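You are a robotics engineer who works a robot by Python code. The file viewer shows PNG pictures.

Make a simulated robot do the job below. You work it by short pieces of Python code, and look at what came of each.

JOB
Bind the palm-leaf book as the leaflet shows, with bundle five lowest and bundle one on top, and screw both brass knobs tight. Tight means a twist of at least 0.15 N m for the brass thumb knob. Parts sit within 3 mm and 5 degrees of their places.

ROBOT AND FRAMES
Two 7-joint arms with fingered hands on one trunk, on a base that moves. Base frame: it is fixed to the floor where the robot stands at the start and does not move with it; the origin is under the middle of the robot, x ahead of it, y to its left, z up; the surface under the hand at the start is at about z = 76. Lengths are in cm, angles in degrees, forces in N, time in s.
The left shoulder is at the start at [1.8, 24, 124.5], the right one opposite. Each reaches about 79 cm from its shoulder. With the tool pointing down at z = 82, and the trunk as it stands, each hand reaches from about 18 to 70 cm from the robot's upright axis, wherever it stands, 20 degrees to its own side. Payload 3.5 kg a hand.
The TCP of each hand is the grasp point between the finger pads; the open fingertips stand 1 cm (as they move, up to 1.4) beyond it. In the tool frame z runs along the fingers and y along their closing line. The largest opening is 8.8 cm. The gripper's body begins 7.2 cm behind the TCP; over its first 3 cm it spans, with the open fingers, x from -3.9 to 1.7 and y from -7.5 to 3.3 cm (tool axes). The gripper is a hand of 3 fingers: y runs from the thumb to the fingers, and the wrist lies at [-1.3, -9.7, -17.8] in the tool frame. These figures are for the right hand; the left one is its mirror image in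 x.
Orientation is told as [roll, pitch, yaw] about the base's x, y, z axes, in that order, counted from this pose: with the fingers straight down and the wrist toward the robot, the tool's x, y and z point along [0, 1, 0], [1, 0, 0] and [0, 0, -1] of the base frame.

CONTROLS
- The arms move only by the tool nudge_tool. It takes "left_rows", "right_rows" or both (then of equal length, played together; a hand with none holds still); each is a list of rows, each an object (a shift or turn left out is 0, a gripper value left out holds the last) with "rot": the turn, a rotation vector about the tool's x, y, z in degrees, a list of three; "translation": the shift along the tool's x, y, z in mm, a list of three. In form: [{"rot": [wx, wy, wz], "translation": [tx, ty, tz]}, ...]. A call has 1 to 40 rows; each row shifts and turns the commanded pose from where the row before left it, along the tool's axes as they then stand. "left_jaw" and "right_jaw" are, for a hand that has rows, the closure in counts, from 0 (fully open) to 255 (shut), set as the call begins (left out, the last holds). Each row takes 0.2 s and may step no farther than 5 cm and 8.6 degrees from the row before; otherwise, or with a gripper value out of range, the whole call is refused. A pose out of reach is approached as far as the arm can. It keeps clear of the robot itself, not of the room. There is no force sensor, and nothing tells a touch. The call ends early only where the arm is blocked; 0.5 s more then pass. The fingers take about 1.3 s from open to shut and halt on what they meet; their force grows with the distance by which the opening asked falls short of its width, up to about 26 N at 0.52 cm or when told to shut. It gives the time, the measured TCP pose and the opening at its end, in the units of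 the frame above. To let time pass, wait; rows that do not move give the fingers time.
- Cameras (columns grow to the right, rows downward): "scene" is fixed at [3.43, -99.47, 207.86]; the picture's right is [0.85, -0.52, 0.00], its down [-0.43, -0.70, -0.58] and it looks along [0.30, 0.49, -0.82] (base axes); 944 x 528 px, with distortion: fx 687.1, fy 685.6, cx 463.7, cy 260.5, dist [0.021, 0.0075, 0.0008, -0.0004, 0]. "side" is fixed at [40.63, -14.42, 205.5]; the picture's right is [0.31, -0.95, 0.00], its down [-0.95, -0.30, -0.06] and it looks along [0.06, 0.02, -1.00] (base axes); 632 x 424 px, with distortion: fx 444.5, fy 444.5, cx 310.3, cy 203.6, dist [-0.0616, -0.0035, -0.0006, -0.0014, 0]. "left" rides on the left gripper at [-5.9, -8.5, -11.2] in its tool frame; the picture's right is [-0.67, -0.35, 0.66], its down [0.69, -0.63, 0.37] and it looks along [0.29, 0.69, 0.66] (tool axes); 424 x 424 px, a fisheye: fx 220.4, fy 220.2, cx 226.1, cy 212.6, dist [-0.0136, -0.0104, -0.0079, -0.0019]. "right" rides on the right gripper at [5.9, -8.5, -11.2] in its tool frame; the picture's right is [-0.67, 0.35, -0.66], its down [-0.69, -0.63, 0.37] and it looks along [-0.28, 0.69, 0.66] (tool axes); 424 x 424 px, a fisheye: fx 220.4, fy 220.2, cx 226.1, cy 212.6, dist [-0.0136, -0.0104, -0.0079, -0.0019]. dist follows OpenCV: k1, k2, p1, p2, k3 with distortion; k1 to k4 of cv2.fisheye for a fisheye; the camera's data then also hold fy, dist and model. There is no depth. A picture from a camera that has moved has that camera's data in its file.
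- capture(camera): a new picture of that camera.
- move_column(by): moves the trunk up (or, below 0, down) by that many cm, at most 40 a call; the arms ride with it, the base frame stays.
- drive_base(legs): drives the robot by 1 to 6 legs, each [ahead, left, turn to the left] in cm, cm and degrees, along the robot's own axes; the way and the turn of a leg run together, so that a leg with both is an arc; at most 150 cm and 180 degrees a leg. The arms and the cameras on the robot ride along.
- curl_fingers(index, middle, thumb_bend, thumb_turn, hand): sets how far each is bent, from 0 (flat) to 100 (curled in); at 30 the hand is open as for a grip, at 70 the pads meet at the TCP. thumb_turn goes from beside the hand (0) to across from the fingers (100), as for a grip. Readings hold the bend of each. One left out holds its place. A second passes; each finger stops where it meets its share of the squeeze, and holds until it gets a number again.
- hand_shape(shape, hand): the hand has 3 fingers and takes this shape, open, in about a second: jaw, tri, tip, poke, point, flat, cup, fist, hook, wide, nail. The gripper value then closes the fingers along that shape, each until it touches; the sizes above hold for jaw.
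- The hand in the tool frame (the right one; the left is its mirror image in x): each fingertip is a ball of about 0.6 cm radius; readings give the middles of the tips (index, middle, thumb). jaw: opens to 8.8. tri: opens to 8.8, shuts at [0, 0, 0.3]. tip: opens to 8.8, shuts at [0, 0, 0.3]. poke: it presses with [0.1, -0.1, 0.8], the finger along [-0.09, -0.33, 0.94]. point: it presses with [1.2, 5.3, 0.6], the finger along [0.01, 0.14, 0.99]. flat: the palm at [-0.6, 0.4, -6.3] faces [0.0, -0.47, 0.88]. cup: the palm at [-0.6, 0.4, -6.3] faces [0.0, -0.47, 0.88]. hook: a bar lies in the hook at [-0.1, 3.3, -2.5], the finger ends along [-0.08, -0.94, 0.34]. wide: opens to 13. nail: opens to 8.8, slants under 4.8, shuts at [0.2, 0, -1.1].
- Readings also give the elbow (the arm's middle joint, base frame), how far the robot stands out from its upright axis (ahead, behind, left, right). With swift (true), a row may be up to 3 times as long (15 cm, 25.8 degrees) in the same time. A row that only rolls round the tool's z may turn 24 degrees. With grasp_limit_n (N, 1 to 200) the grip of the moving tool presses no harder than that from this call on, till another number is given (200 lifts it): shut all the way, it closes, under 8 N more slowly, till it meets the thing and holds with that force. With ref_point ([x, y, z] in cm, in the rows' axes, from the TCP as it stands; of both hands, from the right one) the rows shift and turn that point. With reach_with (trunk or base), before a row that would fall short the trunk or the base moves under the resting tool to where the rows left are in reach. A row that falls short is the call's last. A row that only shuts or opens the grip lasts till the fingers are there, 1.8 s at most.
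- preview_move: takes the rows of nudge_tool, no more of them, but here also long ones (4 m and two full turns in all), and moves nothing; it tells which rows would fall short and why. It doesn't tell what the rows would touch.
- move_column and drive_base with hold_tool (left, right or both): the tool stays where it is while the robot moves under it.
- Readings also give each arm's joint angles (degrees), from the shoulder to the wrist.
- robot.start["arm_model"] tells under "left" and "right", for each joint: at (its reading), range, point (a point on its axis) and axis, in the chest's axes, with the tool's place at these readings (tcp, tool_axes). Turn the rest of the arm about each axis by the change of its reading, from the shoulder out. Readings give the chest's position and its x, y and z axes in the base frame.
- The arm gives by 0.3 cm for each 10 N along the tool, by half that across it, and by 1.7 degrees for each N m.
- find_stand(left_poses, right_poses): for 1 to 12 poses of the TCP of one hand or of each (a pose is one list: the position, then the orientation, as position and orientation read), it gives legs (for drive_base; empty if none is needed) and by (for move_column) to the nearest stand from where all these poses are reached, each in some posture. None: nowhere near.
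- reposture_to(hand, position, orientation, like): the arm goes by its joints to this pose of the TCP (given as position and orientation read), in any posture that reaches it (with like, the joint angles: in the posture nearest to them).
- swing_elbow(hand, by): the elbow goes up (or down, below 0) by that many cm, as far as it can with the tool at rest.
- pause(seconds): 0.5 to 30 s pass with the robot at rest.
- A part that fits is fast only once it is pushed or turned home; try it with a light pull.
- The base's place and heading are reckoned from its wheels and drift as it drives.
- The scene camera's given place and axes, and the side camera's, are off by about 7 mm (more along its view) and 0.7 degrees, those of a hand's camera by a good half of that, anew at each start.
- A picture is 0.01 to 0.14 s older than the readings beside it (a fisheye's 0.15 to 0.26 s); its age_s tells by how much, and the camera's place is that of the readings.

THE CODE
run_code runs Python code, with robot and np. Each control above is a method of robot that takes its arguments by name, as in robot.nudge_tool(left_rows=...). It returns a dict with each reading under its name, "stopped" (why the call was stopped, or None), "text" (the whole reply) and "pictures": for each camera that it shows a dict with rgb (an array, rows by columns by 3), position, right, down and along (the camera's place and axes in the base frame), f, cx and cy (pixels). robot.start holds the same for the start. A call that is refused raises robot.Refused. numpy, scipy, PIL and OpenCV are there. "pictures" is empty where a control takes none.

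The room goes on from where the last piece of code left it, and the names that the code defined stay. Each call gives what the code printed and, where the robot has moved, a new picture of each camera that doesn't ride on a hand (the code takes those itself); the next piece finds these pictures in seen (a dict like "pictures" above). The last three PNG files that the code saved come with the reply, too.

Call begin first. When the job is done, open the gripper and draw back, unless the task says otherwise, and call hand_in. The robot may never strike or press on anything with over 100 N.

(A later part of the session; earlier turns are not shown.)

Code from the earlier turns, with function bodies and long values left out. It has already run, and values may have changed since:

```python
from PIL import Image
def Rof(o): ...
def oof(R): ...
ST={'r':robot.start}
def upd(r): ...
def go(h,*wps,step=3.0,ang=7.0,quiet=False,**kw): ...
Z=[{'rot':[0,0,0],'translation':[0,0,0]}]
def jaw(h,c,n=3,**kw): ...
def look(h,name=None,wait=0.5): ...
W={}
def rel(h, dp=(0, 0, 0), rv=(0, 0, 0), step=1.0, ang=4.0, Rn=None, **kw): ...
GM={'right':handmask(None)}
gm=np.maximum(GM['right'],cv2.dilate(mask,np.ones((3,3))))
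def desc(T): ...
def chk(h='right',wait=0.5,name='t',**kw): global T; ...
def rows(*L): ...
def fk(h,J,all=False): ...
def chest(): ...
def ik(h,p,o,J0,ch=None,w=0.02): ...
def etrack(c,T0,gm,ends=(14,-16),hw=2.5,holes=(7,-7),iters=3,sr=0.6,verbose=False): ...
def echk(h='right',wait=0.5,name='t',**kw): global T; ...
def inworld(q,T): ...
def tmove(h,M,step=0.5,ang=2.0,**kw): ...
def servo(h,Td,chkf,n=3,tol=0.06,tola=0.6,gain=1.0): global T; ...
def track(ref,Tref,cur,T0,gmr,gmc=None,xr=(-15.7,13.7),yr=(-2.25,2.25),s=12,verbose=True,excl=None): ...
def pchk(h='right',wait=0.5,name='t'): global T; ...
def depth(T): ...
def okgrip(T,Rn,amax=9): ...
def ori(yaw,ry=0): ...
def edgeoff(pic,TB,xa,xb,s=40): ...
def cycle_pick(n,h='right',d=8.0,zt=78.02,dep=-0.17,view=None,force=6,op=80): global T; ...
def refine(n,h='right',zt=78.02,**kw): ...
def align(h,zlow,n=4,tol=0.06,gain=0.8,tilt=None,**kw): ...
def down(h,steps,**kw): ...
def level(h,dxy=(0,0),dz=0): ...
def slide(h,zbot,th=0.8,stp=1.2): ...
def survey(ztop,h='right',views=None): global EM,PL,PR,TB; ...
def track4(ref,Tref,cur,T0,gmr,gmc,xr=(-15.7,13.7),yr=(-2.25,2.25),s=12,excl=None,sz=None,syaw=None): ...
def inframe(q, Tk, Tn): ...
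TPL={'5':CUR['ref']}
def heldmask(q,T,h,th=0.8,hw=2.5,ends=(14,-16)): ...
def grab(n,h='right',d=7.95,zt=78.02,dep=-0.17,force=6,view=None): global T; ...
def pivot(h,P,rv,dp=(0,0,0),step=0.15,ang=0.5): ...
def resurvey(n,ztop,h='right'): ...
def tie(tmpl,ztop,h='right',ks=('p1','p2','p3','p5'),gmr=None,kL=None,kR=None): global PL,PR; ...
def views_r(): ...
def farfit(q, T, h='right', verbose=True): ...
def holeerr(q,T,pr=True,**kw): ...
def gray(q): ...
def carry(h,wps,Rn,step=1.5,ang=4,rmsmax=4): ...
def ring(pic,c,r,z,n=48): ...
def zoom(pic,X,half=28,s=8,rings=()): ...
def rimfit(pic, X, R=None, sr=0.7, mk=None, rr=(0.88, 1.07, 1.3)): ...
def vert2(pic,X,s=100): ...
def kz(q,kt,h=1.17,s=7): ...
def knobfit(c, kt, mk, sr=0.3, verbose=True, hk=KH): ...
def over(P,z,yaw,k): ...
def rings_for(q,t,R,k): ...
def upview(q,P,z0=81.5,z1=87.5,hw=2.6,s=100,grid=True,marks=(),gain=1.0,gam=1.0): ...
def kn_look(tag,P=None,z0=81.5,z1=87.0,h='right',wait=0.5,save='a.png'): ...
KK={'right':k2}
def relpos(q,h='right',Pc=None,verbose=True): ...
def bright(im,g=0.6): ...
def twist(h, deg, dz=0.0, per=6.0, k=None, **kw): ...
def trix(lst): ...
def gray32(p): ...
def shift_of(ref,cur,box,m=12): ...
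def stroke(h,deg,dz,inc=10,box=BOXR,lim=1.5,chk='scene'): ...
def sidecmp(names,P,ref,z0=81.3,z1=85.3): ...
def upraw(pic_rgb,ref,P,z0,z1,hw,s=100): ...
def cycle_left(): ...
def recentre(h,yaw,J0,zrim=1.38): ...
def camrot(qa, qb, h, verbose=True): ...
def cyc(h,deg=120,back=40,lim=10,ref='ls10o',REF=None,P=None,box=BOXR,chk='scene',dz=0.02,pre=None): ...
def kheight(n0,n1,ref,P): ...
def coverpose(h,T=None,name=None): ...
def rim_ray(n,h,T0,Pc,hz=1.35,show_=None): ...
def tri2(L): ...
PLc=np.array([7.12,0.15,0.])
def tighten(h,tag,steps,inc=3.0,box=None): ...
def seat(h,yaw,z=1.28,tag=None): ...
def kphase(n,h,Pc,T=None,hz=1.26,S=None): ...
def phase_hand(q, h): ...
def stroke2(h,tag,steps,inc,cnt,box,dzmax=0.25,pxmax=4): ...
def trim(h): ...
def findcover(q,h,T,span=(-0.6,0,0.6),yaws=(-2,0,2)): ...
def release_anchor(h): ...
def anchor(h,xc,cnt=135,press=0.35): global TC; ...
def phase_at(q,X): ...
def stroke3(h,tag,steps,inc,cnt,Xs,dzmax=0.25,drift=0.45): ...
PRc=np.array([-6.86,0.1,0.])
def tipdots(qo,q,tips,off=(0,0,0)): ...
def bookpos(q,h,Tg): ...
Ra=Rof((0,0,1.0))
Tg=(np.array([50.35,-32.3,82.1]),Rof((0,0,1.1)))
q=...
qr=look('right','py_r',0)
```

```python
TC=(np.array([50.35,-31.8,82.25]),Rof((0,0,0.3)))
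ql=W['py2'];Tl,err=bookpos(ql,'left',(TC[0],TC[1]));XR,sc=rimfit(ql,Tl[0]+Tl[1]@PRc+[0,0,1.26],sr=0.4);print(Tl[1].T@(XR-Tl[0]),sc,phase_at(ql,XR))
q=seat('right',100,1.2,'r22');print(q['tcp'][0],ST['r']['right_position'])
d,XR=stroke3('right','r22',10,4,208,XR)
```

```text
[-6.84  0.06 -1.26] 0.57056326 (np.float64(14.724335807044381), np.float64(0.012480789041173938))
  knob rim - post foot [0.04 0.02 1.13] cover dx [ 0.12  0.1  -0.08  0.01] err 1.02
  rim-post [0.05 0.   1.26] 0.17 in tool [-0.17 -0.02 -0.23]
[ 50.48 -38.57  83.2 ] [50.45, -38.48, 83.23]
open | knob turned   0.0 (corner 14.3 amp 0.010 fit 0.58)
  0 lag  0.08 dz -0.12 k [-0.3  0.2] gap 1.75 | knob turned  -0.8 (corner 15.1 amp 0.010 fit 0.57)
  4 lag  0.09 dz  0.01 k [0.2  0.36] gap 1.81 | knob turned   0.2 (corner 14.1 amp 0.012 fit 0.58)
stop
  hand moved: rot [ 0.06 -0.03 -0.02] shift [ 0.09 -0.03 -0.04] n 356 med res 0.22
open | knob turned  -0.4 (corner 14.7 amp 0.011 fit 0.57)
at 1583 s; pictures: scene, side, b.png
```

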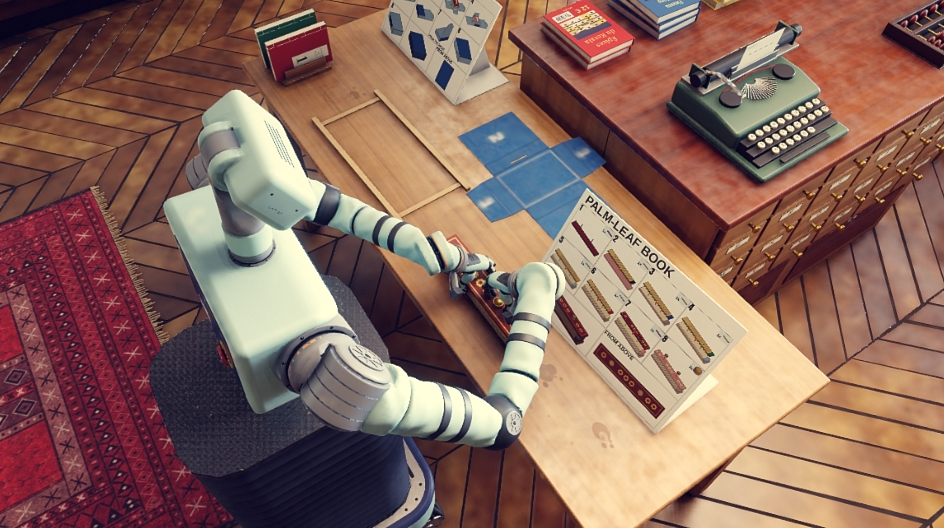

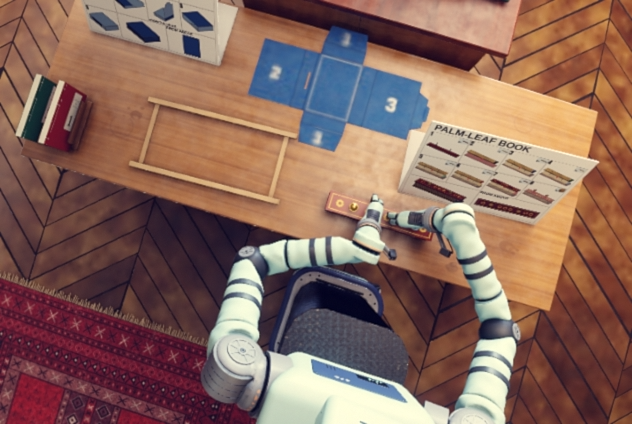

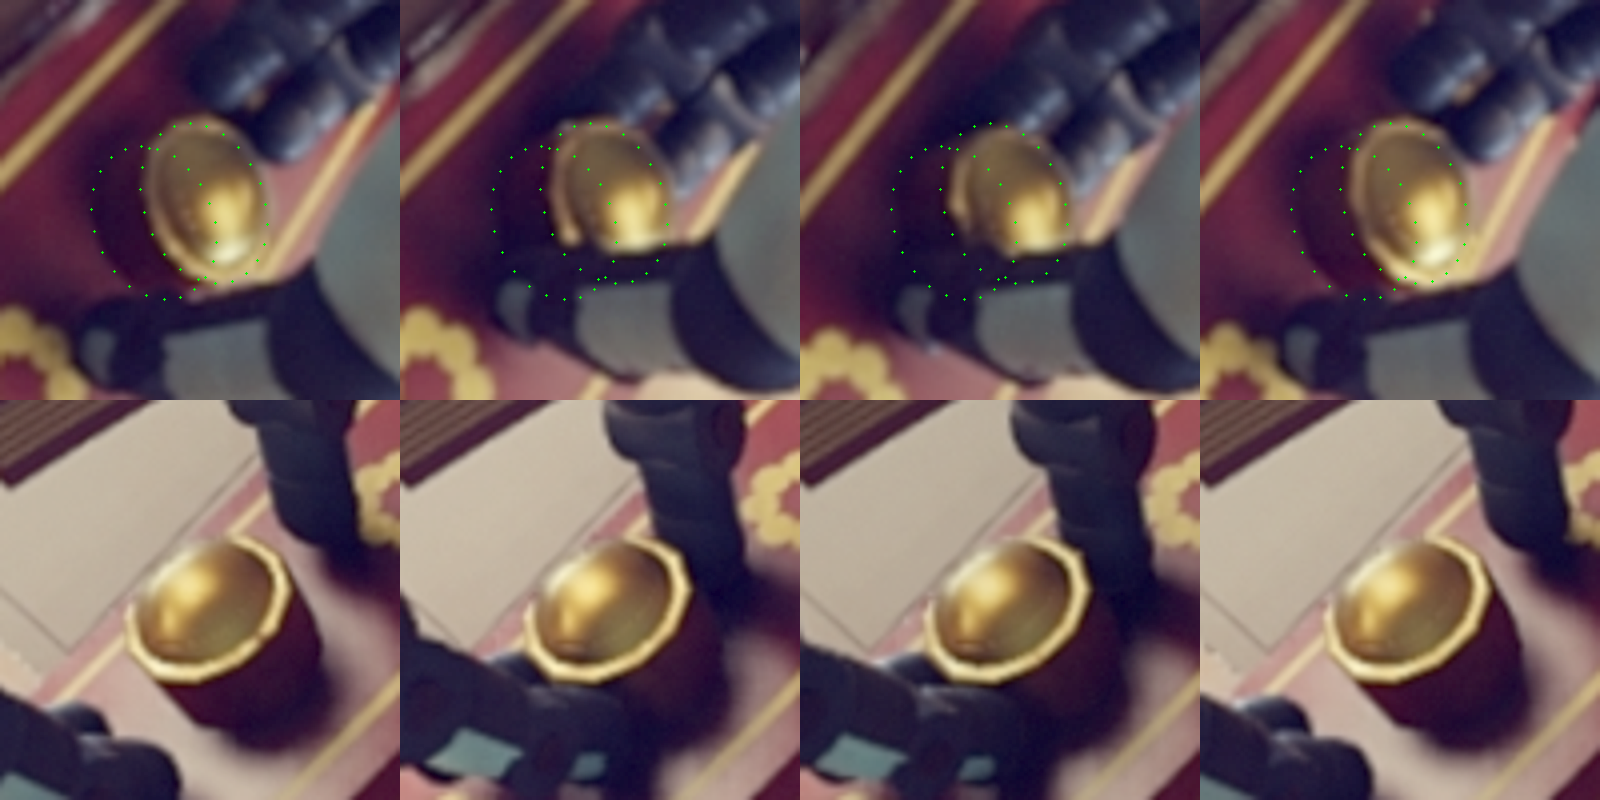

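```python
def stroke3(h,tag,steps,inc,cnt,Xs,dzmax=0.25,drift=0.5,lim=200,release=True):
    o='left' if h=='right' else 'right';N=lambda **k:upd(robot.nudge_tool(**k));st={'X':np.array(Xs),'ph':None,'tot':0.}
    def side(n):
        qo=look(o,n+'o',0);X,sc=rimfit(qo,st['X'],sr=0.3);ph,amp=phase_at(qo,X)
        if sc>0.1: st['X']=X
        if st['ph'] is not None: st['tot']+=-((ph-st['ph']+18)%30-18)
        st['ph']=ph;st.setdefault('X0',X)
        return '| knob turned %5.1f (corner %4.1f amp %.3f fit %.2f) moved %s'%(st['tot'],ph,amp,sc,(st['X']-st['X0'])[:2].round(2))
    qs=look(h,tag+'_S');print('open',side(tag+'_S'));zs=qs['tcp'][0][2];y0=oof(qs['tcp'][1])[2]
    N(**{h+'_rows':Z*2,h+'_jaw':170},grasp_limit_n=lim);N(**{h+'_rows':Z*4,h+'_jaw':cnt})
    for i in range(steps+1):
        if i: r=twist(h,inc,0,per=2)
        n=tag+'_%d'%i;q=look(h,n);t,R=q['tcp'];tp=np.array(ST['r'][h+'_fingertips'])
        print('%3d lag %5.2f dz %5.2f'%(i*inc,oof(R)[2]-y0+i*inc,t[2]-zs),'gap',ST['r'][h+'_finger_gap'],'tips x',tp[:,0],side(n))
        if t[2]-zs>dzmax or np.linalg.norm(st['X']-st['X0'])>drift or ST['r']['stopped']: print('stop');break
    W[tag+'_A']=q;W[tag+'_Ao']=W[n+'o']
    N(**{h+'_rows':Z*4,h+'_jaw':150});qb=look(h,tag+'_B');x=camrot(q,qb,h);print('open',side(tag+'_B'))
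    ns=[tag+'_S',tag+'_0',tag+'_A',tag+'_B']
    Image.fromarray(np.vstack([bright(np.hstack([kz(W[m],KK[h],s=5) for m in ns]),0.7),bright(np.hstack([zoom(W[m+'o'],st['X0'],50,4) for m in ns]),0.7)])).save('b.png')
    return i*inc,st['X']
rel('right',(0,0,0.08),step=0.1,Rn=Rof((0,0,96)))
d,XR=stroke3('right','r23',9,4,210,XR)
```

```text
open | knob turned   0.0 (corner 14.7 amp 0.011 fit 0.57) moved [0. 0.]
  0 lag  0.03 dz  0.10 gap 1.78 tips x [ 0.58 -0.87  0.05] | knob turned   0.5 (corner 14.1 amp 0.014 fit 0.57) moved [ 0.08 -0.02]
  4 lag  0.17 dz  0.09 gap 1.69 tips x [ 0.48 -0.86  0.05] | knob turned   0.2 (corner 14.4 amp 0.012 fit 0.59) moved [ 0.16 -0.01]
  8 lag  0.17 dz -0.02 gap 1.72 tips x [ 0.48 -0.85  0.04] | knob turned   1.0 (corner 13.7 amp 0.012 fit 0.59) moved [ 0.25 -0.  ]
 12 lag  0.37 dz  0.10 gap 1.76 tips x [ 0.66 -1.   -0.01] | knob turned   2.5 (corner 12.2 amp 0.013 fit 0.62) moved [ 0.28 -0.03]
 16 lag  0.20 dz  0.09 gap 1.7 tips x [ 0.59 -0.99 -0.01] | knob turned   6.4 (corner  8.3 amp 0.015 fit 0.59) moved [ 0.27 -0.03]
 20 lag  0.42 dz  0.02 gap 1.71 tips x [ 0.61 -0.98 -0.11] | knob turned   8.2 (corner  6.5 amp 0.014 fit 0.60) moved [ 0.27 -0.03]
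 24 lag  0.17 dz  0.06 gap 1.55 tips x [ 0.48 -0.97 -0.06] | knob turned  12.8 (corner  1.9 amp 0.014 fit 0.60) moved [ 0.23 -0.03]
 28 lag  0.35 dz  0.13 gap 1.7 tips x [ 0.57 -0.9  -0.06] | knob turned  14.4 (corner  0.3 amp 0.012 fit 0.61) moved [ 0.23 -0.03]
 32 lag  0.25 dz  0.02 gap 1.56 tips x [ 0.61 -0.9  -0.12] | knob turned  15.8 (corner 28.9 amp 0.012 fit 0.62) moved [ 0.25 -0.04]
 36 lag  0.16 dz  0.11 gap 1.6 tips x [ 0.51 -0.9  -0.15] | knob turned  17.1 (corner 27.6 amp 0.013 fit 0.65) moved [ 0.23 -0.05]
  hand moved: rot [-0.02 -0.01 -0.09] shift [ 0.05 -0.05 -0.04] n 325 med res 0.18
open | knob turned  16.6 (corner 28.1 amp 0.011 fit 0.58) moved [ 0.24 -0.03]
at 1602 s; pictures: scene, side, b.png
```

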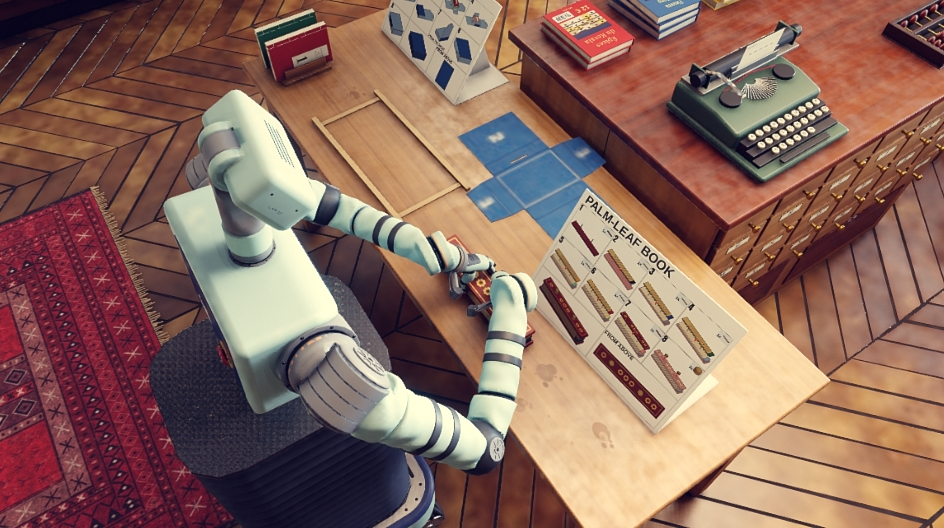

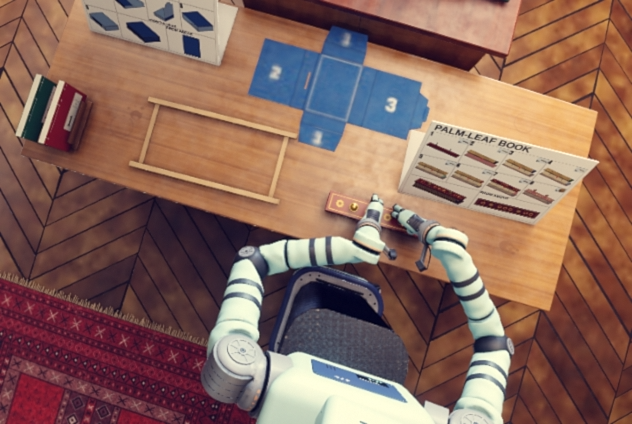

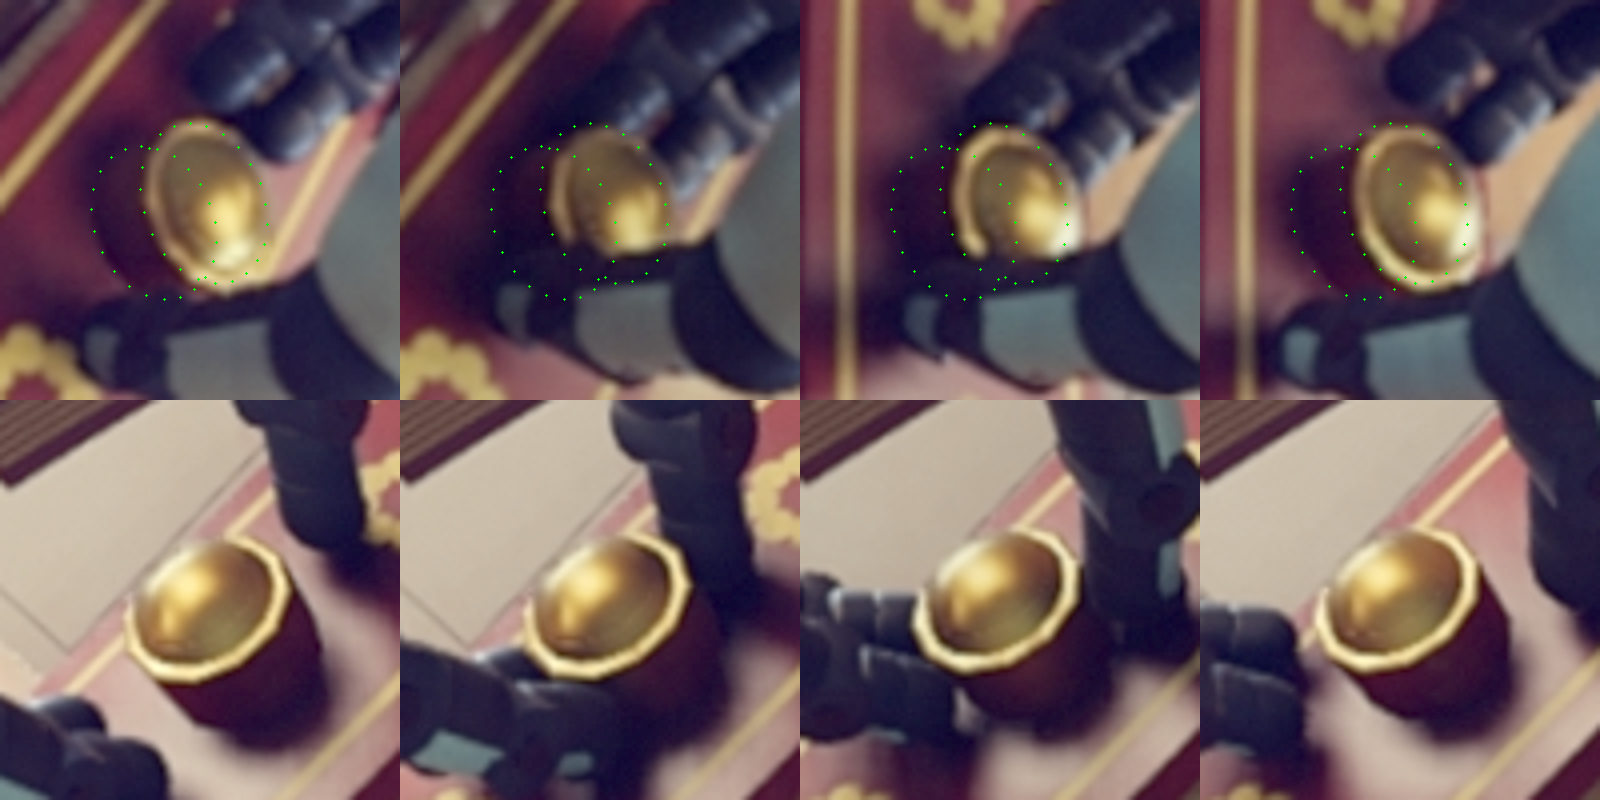

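```python
twist('right',-10,0,per=5);trim('right')
def probe(h,cnt,lim,tag):
    q0=look(h);N=lambda **k:upd(robot.nudge_tool(**k))
    N(**{h+'_rows':Z*2,h+'_jaw':175},grasp_limit_n=lim);N(**{h+'_rows':Z*6,h+'_jaw':cnt})
    T=[];B=[];G=[]
    q=look(h,tag);r=ST['r'];x=camrot(q0,q,h,verbose=False);tp=np.array(r[h+'_fingertips'])
    print(tag,'cnt',cnt,'lim',lim,'gap',r[h+'_finger_gap'],'tips',r[h+'_fingertips'],'dist %.2f'%(tp[:2,1].mean()-tp[2,1]),'bend',r[h+'_bend'],'hand moved',x[3:].round(2))
    N(**{h+'_rows':Z*4,h+'_jaw':150})
probe('right',212,7,'pa1')
probe('right',212,12,'pa2')
upd(robot.nudge_tool(left_rows=[{'translation':[0,0,-2.5]}]+Z*3,left_jaw=80))
probe('right',212,7,'pb1')
probe('right',212,12,'pb2')
Image.fromarray(bright(np.hstack([kz(W[m],KK['right'],s=5) for m in ['pa1','pa2','pb1','pb2']]),0.7)).save('b.png')
```

```text
trim [-0.14 -0.05 -0.15] 0.30 d [-0.13  0.11  1.11]
pa1 cnt 212 lim 7 gap 1.76 tips [[0.46, 1.66, 0.4], [-0.96, 1.49, 0.39], [-0.06, -1.72, 0.3]] dist 3.29 bend [60.0, 61.0, 62.0, 100.0] hand moved [ 0.02 -0.05  0.  ]
pa2 cnt 212 lim 12 gap 1.91 tips [[0.5, 1.62, 0.42], [-0.98, 1.58, 0.29], [0.0, -1.68, 0.31]] dist 3.28 bend [60.0, 62.0, 61.0, 100.0] hand moved [-0.02  0.04  0.  ]
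pb1 cnt 212 lim 7 gap 1.82 tips [[0.54, 1.44, 0.4], [-0.84, 1.35, 0.26], [-0.01, -1.54, 0.21]] dist 2.94 bend [62.0, 63.0, 61.0, 100.0] hand moved [ 0.03  0.06 -0.03]
pb2 cnt 212 lim 12 gap 2.01 tips [[0.69, 1.5, 0.26], [-0.84, 1.5, 0.26], [0.02, -1.47, 0.2]] dist 2.97 bend [62.0, 63.0, 61.0, 100.0] hand moved [-0.03 -0.01 -0.06]
at 1629 s; pictures: scene, side, b.png
```

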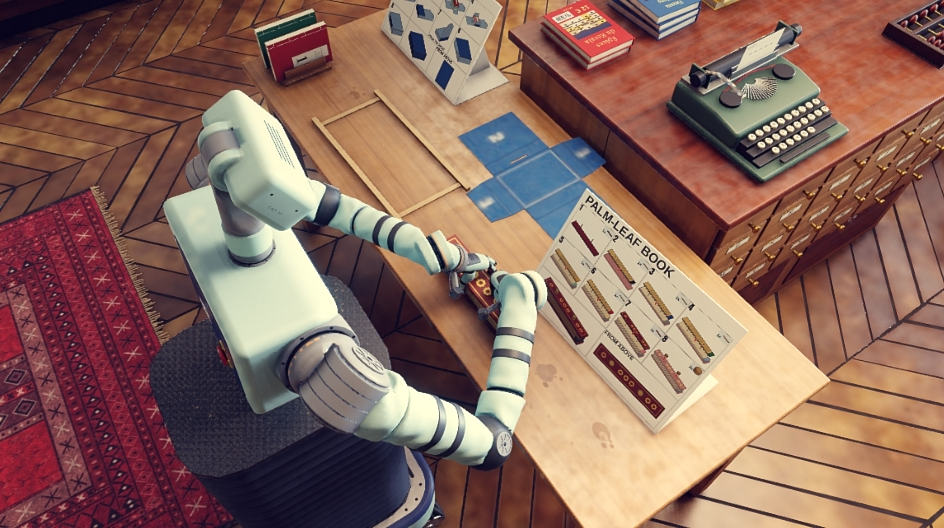

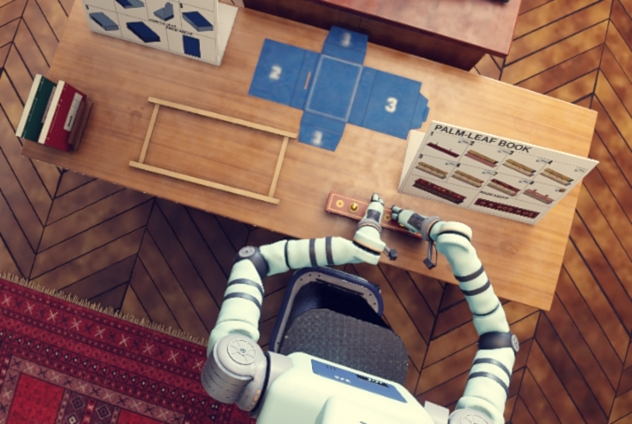

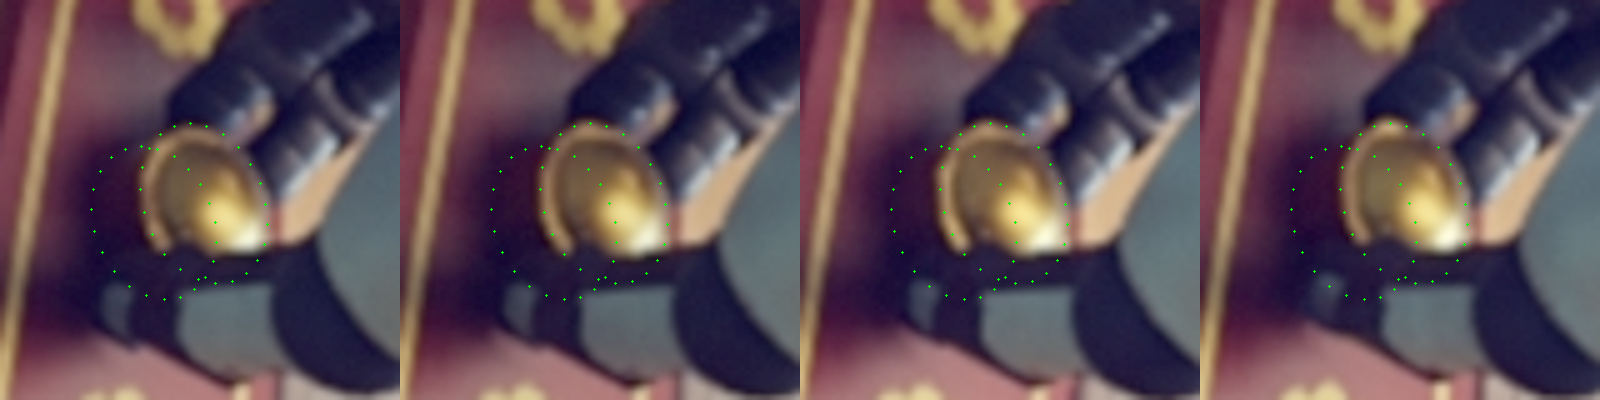

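```python
def stroke4(h,tag,steps,inc,lim,Xs,Tb,dzmax=0.25,drift=0.55,cnt=255,yawmax=5):
    o='left' if h=='right' else 'right';N=lambda **k:upd(robot.nudge_tool(**k));st={'X':np.array(Xs),'ph':None,'tot':0.,'T':Tb}
    def side(n):
        qo=look(o,n+'o',0);X,sc=rimfit(qo,st['X'],sr=0.3);ph,amp=phase_at(qo,X)
        if sc>0.1: st['X']=X
        Tl,dx,err=track4(*TPL['c'],qo,st['T'],gm,GM[o]);st['T']=Tl;yw=oof(Tl[1])[2];st.setdefault('y0',yw);st['dy']=yw-st['y0'];ph=(ph-yw)%30
        if st['ph'] is not None: st['tot']+=-((ph-st['ph']+18)%30-18)
        st['ph']=ph;st.setdefault('X0',X)
        return '| knob on book %5.1f (corner %4.1f amp %.3f fit %.2f) moved %s book yaw %.1f'%(st['tot'],ph,amp,sc,(st['X']-st['X0'])[:2].round(2),st['dy'])
    qs=look(h,tag+'_S');print('open',side(tag+'_S'));zs=qs['tcp'][0][2];y0=oof(qs['tcp'][1])[2]
    N(**{h+'_rows':Z*2,h+'_jaw':175},grasp_limit_n=7);N(**{h+'_rows':Z*5,h+'_jaw':212});tp=np.array(ST['r'][h+'_fingertips']);dist=tp[:2,1].mean()-tp[2,1]
    print('first touch dist %.2f'%dist,ST['r'][h+'_bend'])
    N(**{h+'_rows':Z*4,h+'_jaw':cnt},grasp_limit_n=lim)
    for i in range(steps+1):
        if i: r=twist(h,inc,0,per=2)
        n=tag+'_%d'%i;q=look(h,n);t,R=q['tcp'];tp=np.array(ST['r'][h+'_fingertips'])
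        print('%3d lag %5.2f dz %5.2f'%(i*inc,oof(R)[2]-y0+i*inc,t[2]-zs),'dist %.2f'%(tp[:2,1].mean()-tp[2,1]),'x',tp[:,0],side(n))
        if t[2]-zs>dzmax or np.linalg.norm(st['X']-st['X0'])>drift or ST['r']['stopped'] or abs(st['dy'])>yawmax or ST['r'][h+'_finger_gap']<1.0: print('stop');break
    W[tag+'_A']=q;W[tag+'_Ao']=W[n+'o']
    N(**{h+'_rows':Z*4,h+'_jaw':150});qb=look(h,tag+'_B');x=camrot(q,qb,h);print('open',side(tag+'_B'))
    ns=[tag+'_S',tag+'_0',tag+'_A',tag+'_B']
    Image.fromarray(np.vstack([bright(np.hstack([kz(W[m],KK[h],s=5) for m in ns]),0.7),bright(np.hstack([zoom(W[m+'o'],st['X0'],50,4) for m in ns]),0.7)])).save('b.png')
    return i*inc,st['X'],st['T']
twist('right',-25,0,per=5);trim('right')
ql=look('left',None,0);Tl,err=bookpos(ql,'left',(TC[0]-[0,0.3,0],TC[1]));XR,sc=rimfit(ql,Tl[0]+Tl[1]@PRc+[0,0,1.26],sr=0.4);print(Tl[0],oof(Tl[1]),err,sc,ST['r']['right_position'],ST['r']['right_orientation'])
d,XR,Tl=stroke4('right','r24',9,4,15,XR,Tl,cnt=225)
```

```text
trim [-0.12 -0.01  0.06] 0.28 d [-0.03  0.04  1.32]
[ 50.31 -31.43  82.21] [0.   0.   0.89] 0.8995143175125122 0.5592663 [50.6, -38.56, 83.41] [0.1, -0.3, 94.9]
open | knob on book   0.0 (corner 28.3 amp 0.010 fit 0.54) moved [0. 0.] book yaw 0.0
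first touch dist 3.18 [62.0, 63.0, 60.0, 100.0]
  0 lag -0.09 dz  0.09 dist 2.75 x [ 0.62 -1.01  0.01] | knob on book   1.3 (corner 27.0 amp 0.006 fit 0.59) moved [-0.02  0.  ] book yaw 0.0
  4 lag  0.26 dz  0.05 dist 2.71 x [ 0.5  -1.01 -0.1 ] | knob on book   0.8 (corner 27.5 amp 0.006 fit 0.60) moved [-0.03 -0.01] book yaw -0.0
  8 lag  0.44 dz  0.06 dist 2.79 x [ 0.5  -1.02 -0.1 ] | knob on book   4.1 (corner 24.2 amp 0.010 fit 0.58) moved [-0.01  0.  ] book yaw -0.0
 12 lag  0.42 dz  0.12 dist 2.73 x [ 0.5  -1.02 -0.1 ] | knob on book   7.1 (corner 21.1 amp 0.008 fit 0.59) moved [-0.03  0.02] book yaw -0.0
 16 lag  0.41 dz  0.00 dist 2.73 x [ 0.5  -1.02 -0.1 ] | knob on book  12.1 (corner 16.2 amp 0.007 fit 0.53) moved [-0.03  0.  ] book yaw -0.0
 20 lag  0.45 dz -0.05 dist 2.79 x [ 0.5 -0.9 -0.1] | knob on book  16.9 (corner 11.3 amp 0.005 fit 0.57) moved [-0.33  0.04] book yaw 0.1
 24 lag  0.29 dz  0.16 dist 2.81 x [ 0.5  -0.88 -0.04] | knob on book  23.7 (corner  4.5 amp 0.006 fit 0.54) moved [-0.33  0.04] book yaw 0.1
 28 lag  0.38 dz  0.11 dist 2.81 x [ 0.5  -0.88 -0.04] | knob on book  26.9 (corner  1.3 amp 0.005 fit 0.56) moved [-0.33  0.06] book yaw 0.1
 32 lag  0.39 dz  0.11 dist 2.81 x [ 0.5  -0.88 -0.04] | knob on book  27.7 (corner  0.6 amp 0.004 fit 0.53) moved [-0.35  0.07] book yaw 0.0
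 36 lag  0.30 dz  0.10 dist 2.81 x [ 0.5  -0.88 -0.04] | knob on book  35.8 (corner 22.5 amp 0.002 fit 0.48) moved [-0.35  0.06] book yaw 0.1
  hand moved: rot [-0.    0.02 -0.14] shift [-0.05  0.19  0.01] n 318 med res 0.38
open | knob on book  34.9 (corner 23.4 amp 0.009 fit 0.58) moved [-0.09 -0.09] book yaw -0.0
at 1649 s; pictures: scene, side, b.png
```

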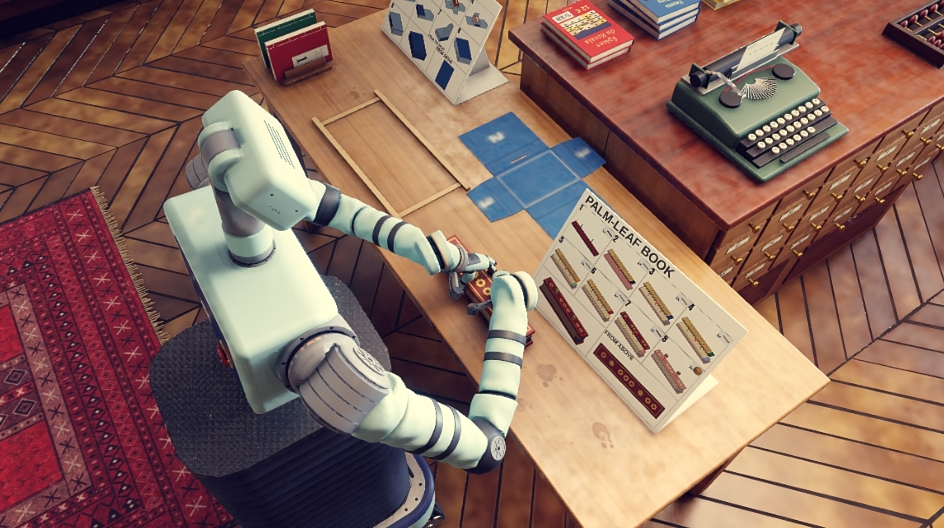

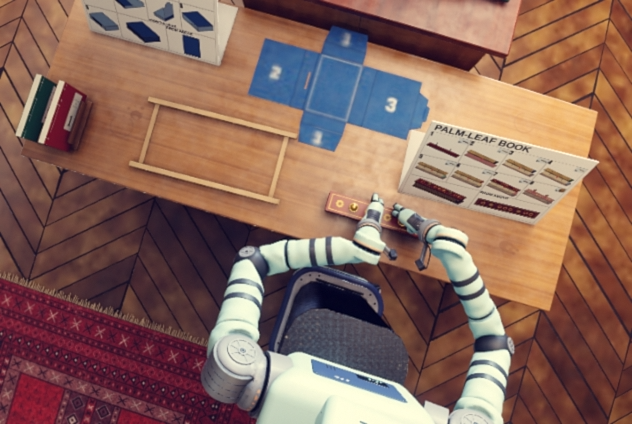

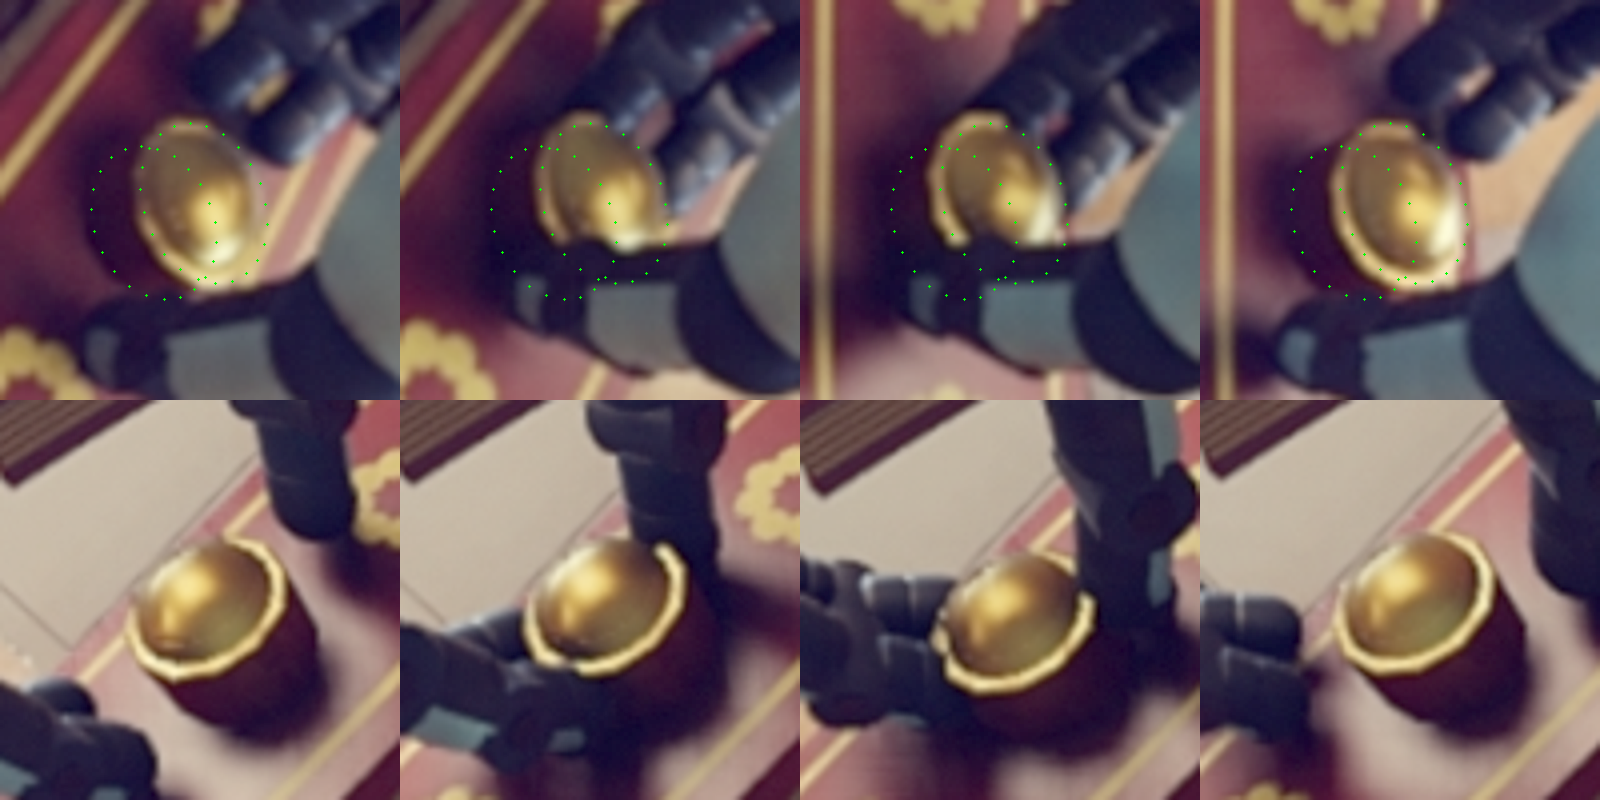

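```python
twist('right',-55,0,per=7);trim('right');print(ST['r']['right_position'],ST['r']['right_orientation'])
d,XR,Tl=stroke4('right','r25',8,7,15,XR,Tl,cnt=225)
```

```text
trim [ 0.04  0.   -0.04] 0.11 d [ 0.14 -0.07  1.22]
[50.68, -38.57, 83.36] [-0.3, -0.2, 114.3]
open | knob on book   0.0 (corner 23.8 amp 0.009 fit 0.63) moved [0. 0.] book yaw 0.0
first touch dist 3.09 [62.0, 63.0, 61.0, 100.0]
  0 lag  0.00 dz -0.03 dist 3.01 x [ 0.52 -1.05 -0.03] | knob on book   1.1 (corner 22.6 amp 0.008 fit 0.50) moved [0. 0.] book yaw -0.0
  7 lag  0.50 dz  0.03 dist 2.83 x [ 0.47 -0.88 -0.09] | knob on book  -1.0 (corner 24.8 amp 0.012 fit 0.55) moved [0.01 0.  ] book yaw -0.0
 14 lag  0.37 dz -0.03 dist 2.81 x [ 0.47 -0.87 -0.09] | knob on book   5.0 (corner 18.8 amp 0.016 fit 0.51) moved [-0.04  0.  ] book yaw -0.2
 21 lag  0.41 dz -0.04 dist 2.93 x [ 0.47 -0.87  0.02] | knob on book  13.6 (corner 10.2 amp 0.011 fit 0.51) moved [-0.17 -0.03] book yaw -0.5
 28 lag  0.53 dz -0.10 dist 2.92 x [ 0.47 -0.93  0.15] | knob on book  23.1 (corner  0.7 amp 0.014 fit 0.54) moved [-0.19 -0.01] book yaw -0.5
 35 lag  0.37 dz  0.03 dist 2.94 x [ 0.47 -0.93  0.16] | knob on book  29.4 (corner 24.4 amp 0.013 fit 0.49) moved [-0.3   0.06] book yaw -0.9
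 42 lag  0.37 dz -0.03 dist 2.83 x [ 0.6  -0.93  0.  ] | knob on book  34.9 (corner 18.8 amp 0.014 fit 0.46) moved [-0.27  0.08] book yaw -0.9
 49 lag  0.35 dz  0.09 dist 2.83 x [ 0.6  -0.93  0.  ] | knob on book  40.5 (corner 13.2 amp 0.016 fit 0.44) moved [-0.26  0.09] book yaw -0.9
 56 lag  0.18 dz -0.10 dist 2.90 x [ 0.6  -0.93  0.01] | knob on book  47.5 (corner  6.2 amp 0.017 fit 0.47) moved [-0.19  0.08] book yaw -0.9
  hand moved: rot [ 0.03  0.01 -0.2 ] shift [ 0.06  0.15 -0.02] n 326 med res 0.14
open | knob on book  45.3 (corner  8.5 amp 0.012 fit 0.56) moved [-0.14  0.07] book yaw -0.9
at 1672 s; pictures: scene, side, b.png
```

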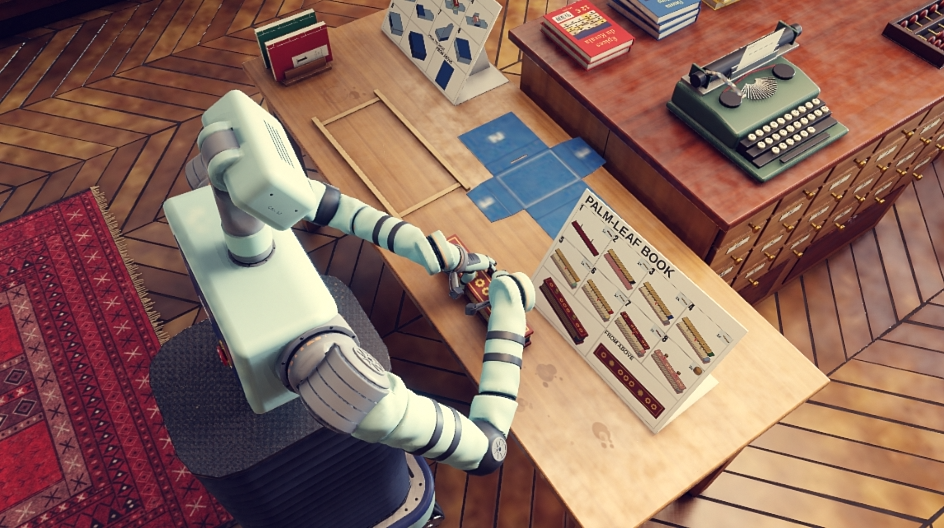

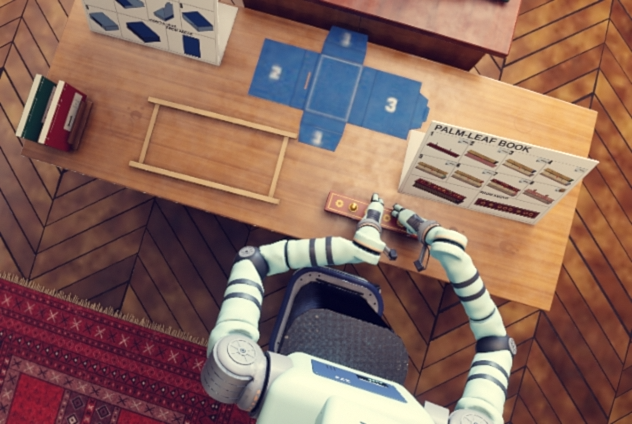

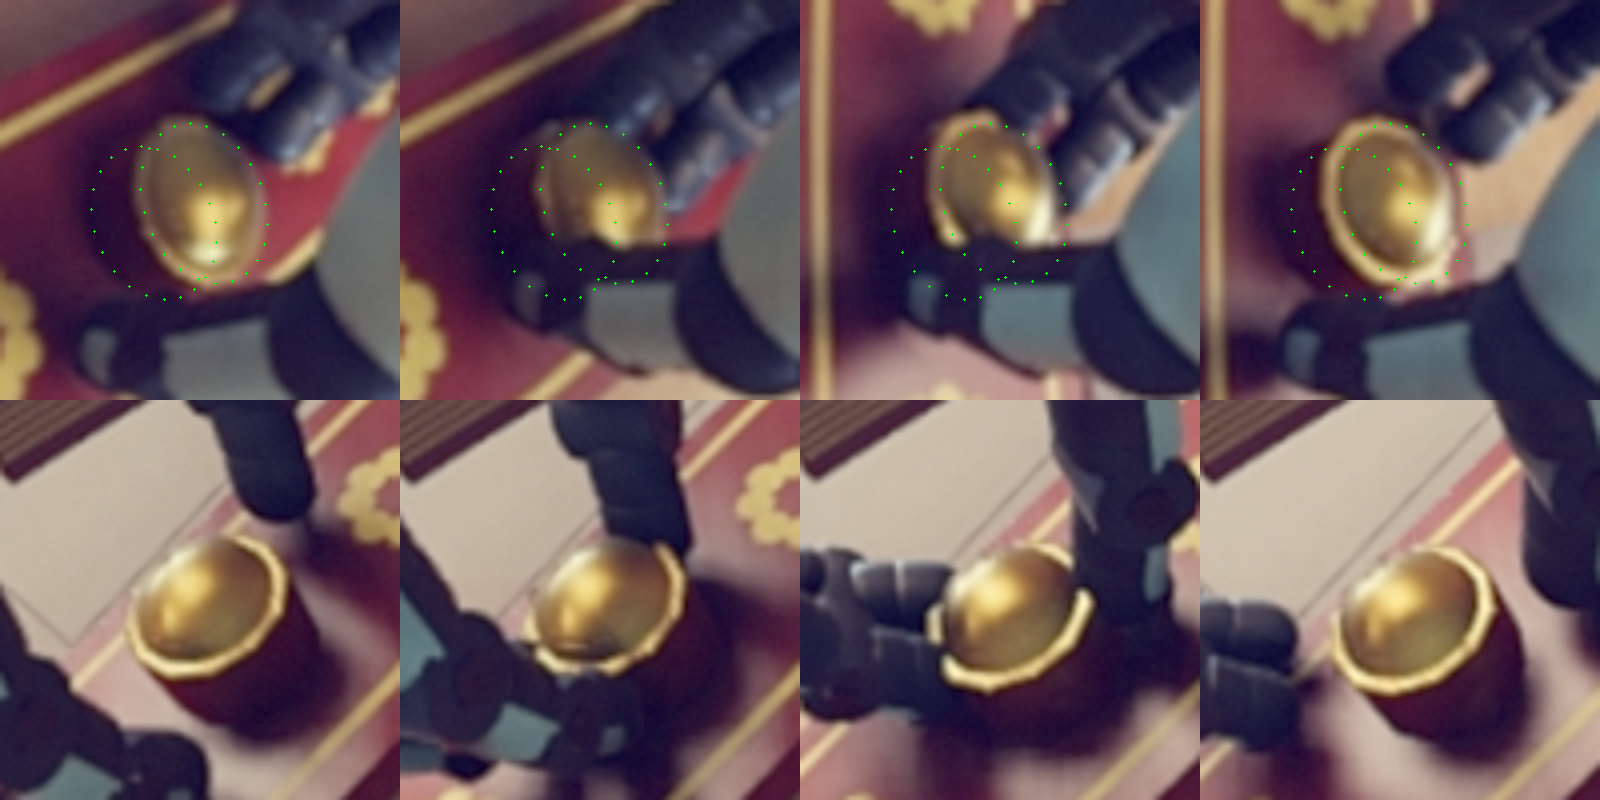

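```python
trim('right');twist('right',-56,0,per=7);print(ST['r']['right_position'],ST['r']['right_orientation'])
d,XR,Tl=stroke4('right','r26',8,7,15,XR,Tl,cnt=225)
```

```text
trim [ 0.27 -0.23 -0.07] 0.49 d [0.34 0.01 1.2 ]
[50.13, -38.73, 83.55] [-0.4, -0.1, 114.4]
open | knob on book   0.0 (corner  7.9 amp 0.010 fit 0.53) moved [0. 0.] book yaw 0.0
first touch dist 3.13 [62.0, 62.0, 61.0, 100.0]
  0 lag -0.01 dz -0.02 dist 3.13 x [ 0.59 -0.89  0.  ] | knob on book   0.7 (corner  7.2 amp 0.007 fit 0.47) moved [-0.13  0.01] book yaw -0.0
  7 lag  0.22 dz -0.12 dist 2.87 x [ 0.57 -0.95 -0.15] | knob on book  -0.2 (corner  8.1 amp 0.006 fit 0.31) moved [-0.13 -0.03] book yaw -0.0
 14 lag  0.20 dz  0.03 dist 2.70 x [ 0.48 -1.01  0.27] | knob on book   0.3 (corner  7.6 amp 0.005 fit 0.29) moved [ 0.04 -0.02] book yaw -0.0
 21 lag  0.28 dz -0.17 dist 2.69 x [ 0.62 -1.01 -0.01] | knob on book  -0.2 (corner  8.1 amp 0.011 fit 0.34) moved [ 0.15 -0.02] book yaw -0.0
 28 lag  0.25 dz -0.04 dist 2.67 x [ 0.61 -0.9  -0.12] | knob on book   2.4 (corner  5.5 amp 0.007 fit 0.34) moved [ 0.24 -0.07] book yaw -0.0
 35 lag  0.53 dz  0.01 dist 2.81 x [ 0.59 -0.89 -0.03] | knob on book   5.7 (corner  2.2 amp 0.007 fit 0.31) moved [ 0.28 -0.05] book yaw -0.0
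 42 lag -0.07 dz  0.07 dist 0.95 x [ 0.54 -0.91  0.76] | knob on book  -5.9 (corner 13.8 amp 0.024 fit -0.01) moved [ 0.28 -0.05] book yaw 1.6
stop
  hand moved: rot [-0.05 -0.04  0.02] shift [ 0.09 -0.19 -0.03] n 346 med res 0.14
open | knob on book  10.0 (corner 27.9 amp 0.030 fit -0.18) moved [ 0.28 -0.05] book yaw 1.6
at 1693 s; pictures: scene, side, b.png
```

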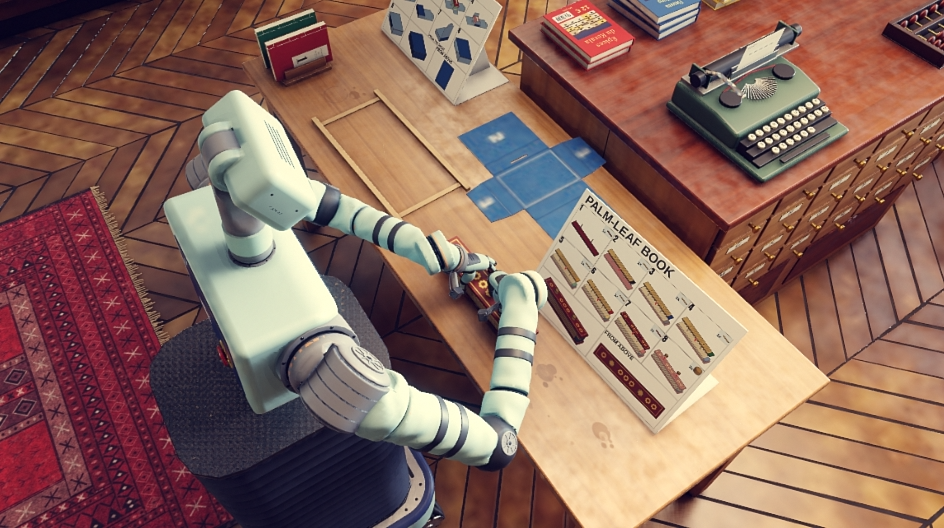

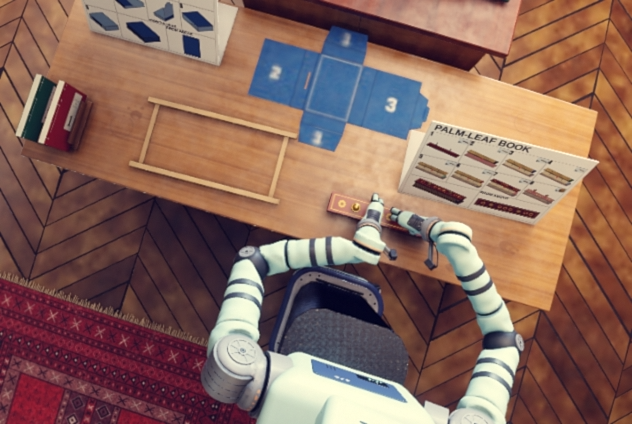

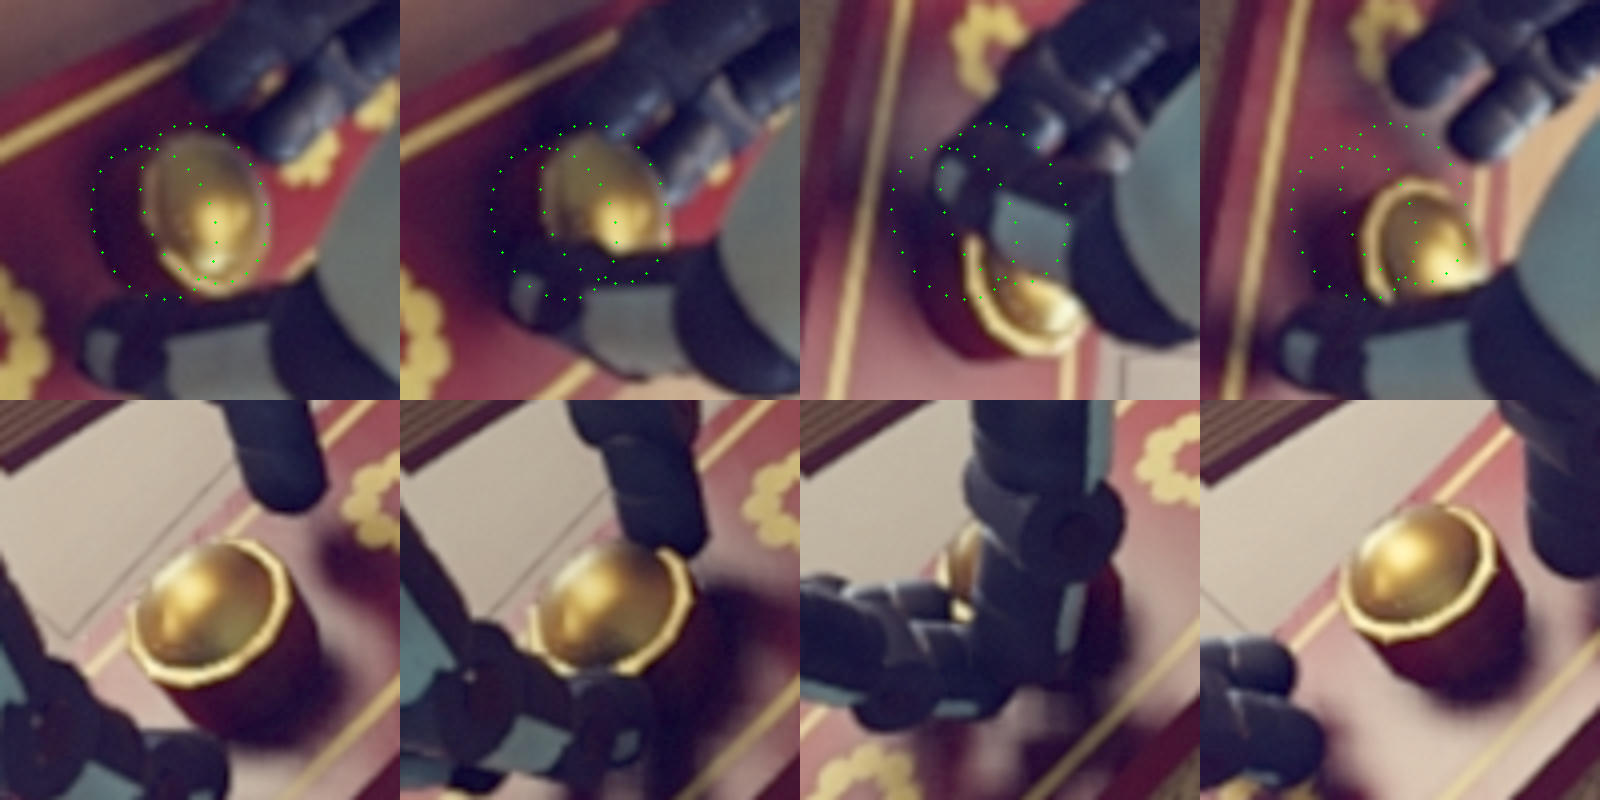

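```python
upd(robot.nudge_tool(right_rows=Z*3,right_jaw=135))
rel('right',(0,0,4),step=1.0,Rn=Rof((0,0,72)));go('right',((50.6,-43.5,89),(0,0,90)),step=1.5,quiet=True)
jaw('left',50,n=3);rel('left',(0,0,6.5),step=1.2,Rn=Ra)
q=look('left','x6l');best=None
for dxx in (0,0.6):
    for dy in (-1.2,-0.6,0):
        for yw in (1.5,3.5):
            Tk,dx,err=track4(*TPL['c'],q,(np.array([50.3+dxx,-31.6+dy,82.15]),Rof((0,0,yw))),gm,GM['left'])
            if best is None or err<best[0]: best=(err,Tk)
Tl=best[1];print(best[0],Tl[0],oof(Tl[1]))
TC=(np.array([Tl[0][0],Tl[0][1]-0.2,82.25]),Tl[1])
kphase('x6l','left',PRc,Tl);kphase('x6l','left',PLc,Tl)
Image.fromarray(q['rgb']).resize((760,760),Image.BICUBIC).save('a.png')
```

```text
jaw 50 gap 7.24 [[-0.46, 4.07, 0.42], [0.99, 4.06, 0.37], [0.1, -4.22, 0.32]] [38.0, 38.0, 36.0, 99.0]
0.4747721552848816 [ 50.62 -32.13  82.2 ] [0.   0.   1.58]
x6l     corner  27.2 deg (to the cover) amp 0.010  rms 0.010 fit 0.69  hand yaw 1
x6l     corner  19.4 deg (to the cover) amp 0.018  rms 0.029 fit -0.08  hand yaw 1
at 1700 s; pictures: scene, side, a.png
```

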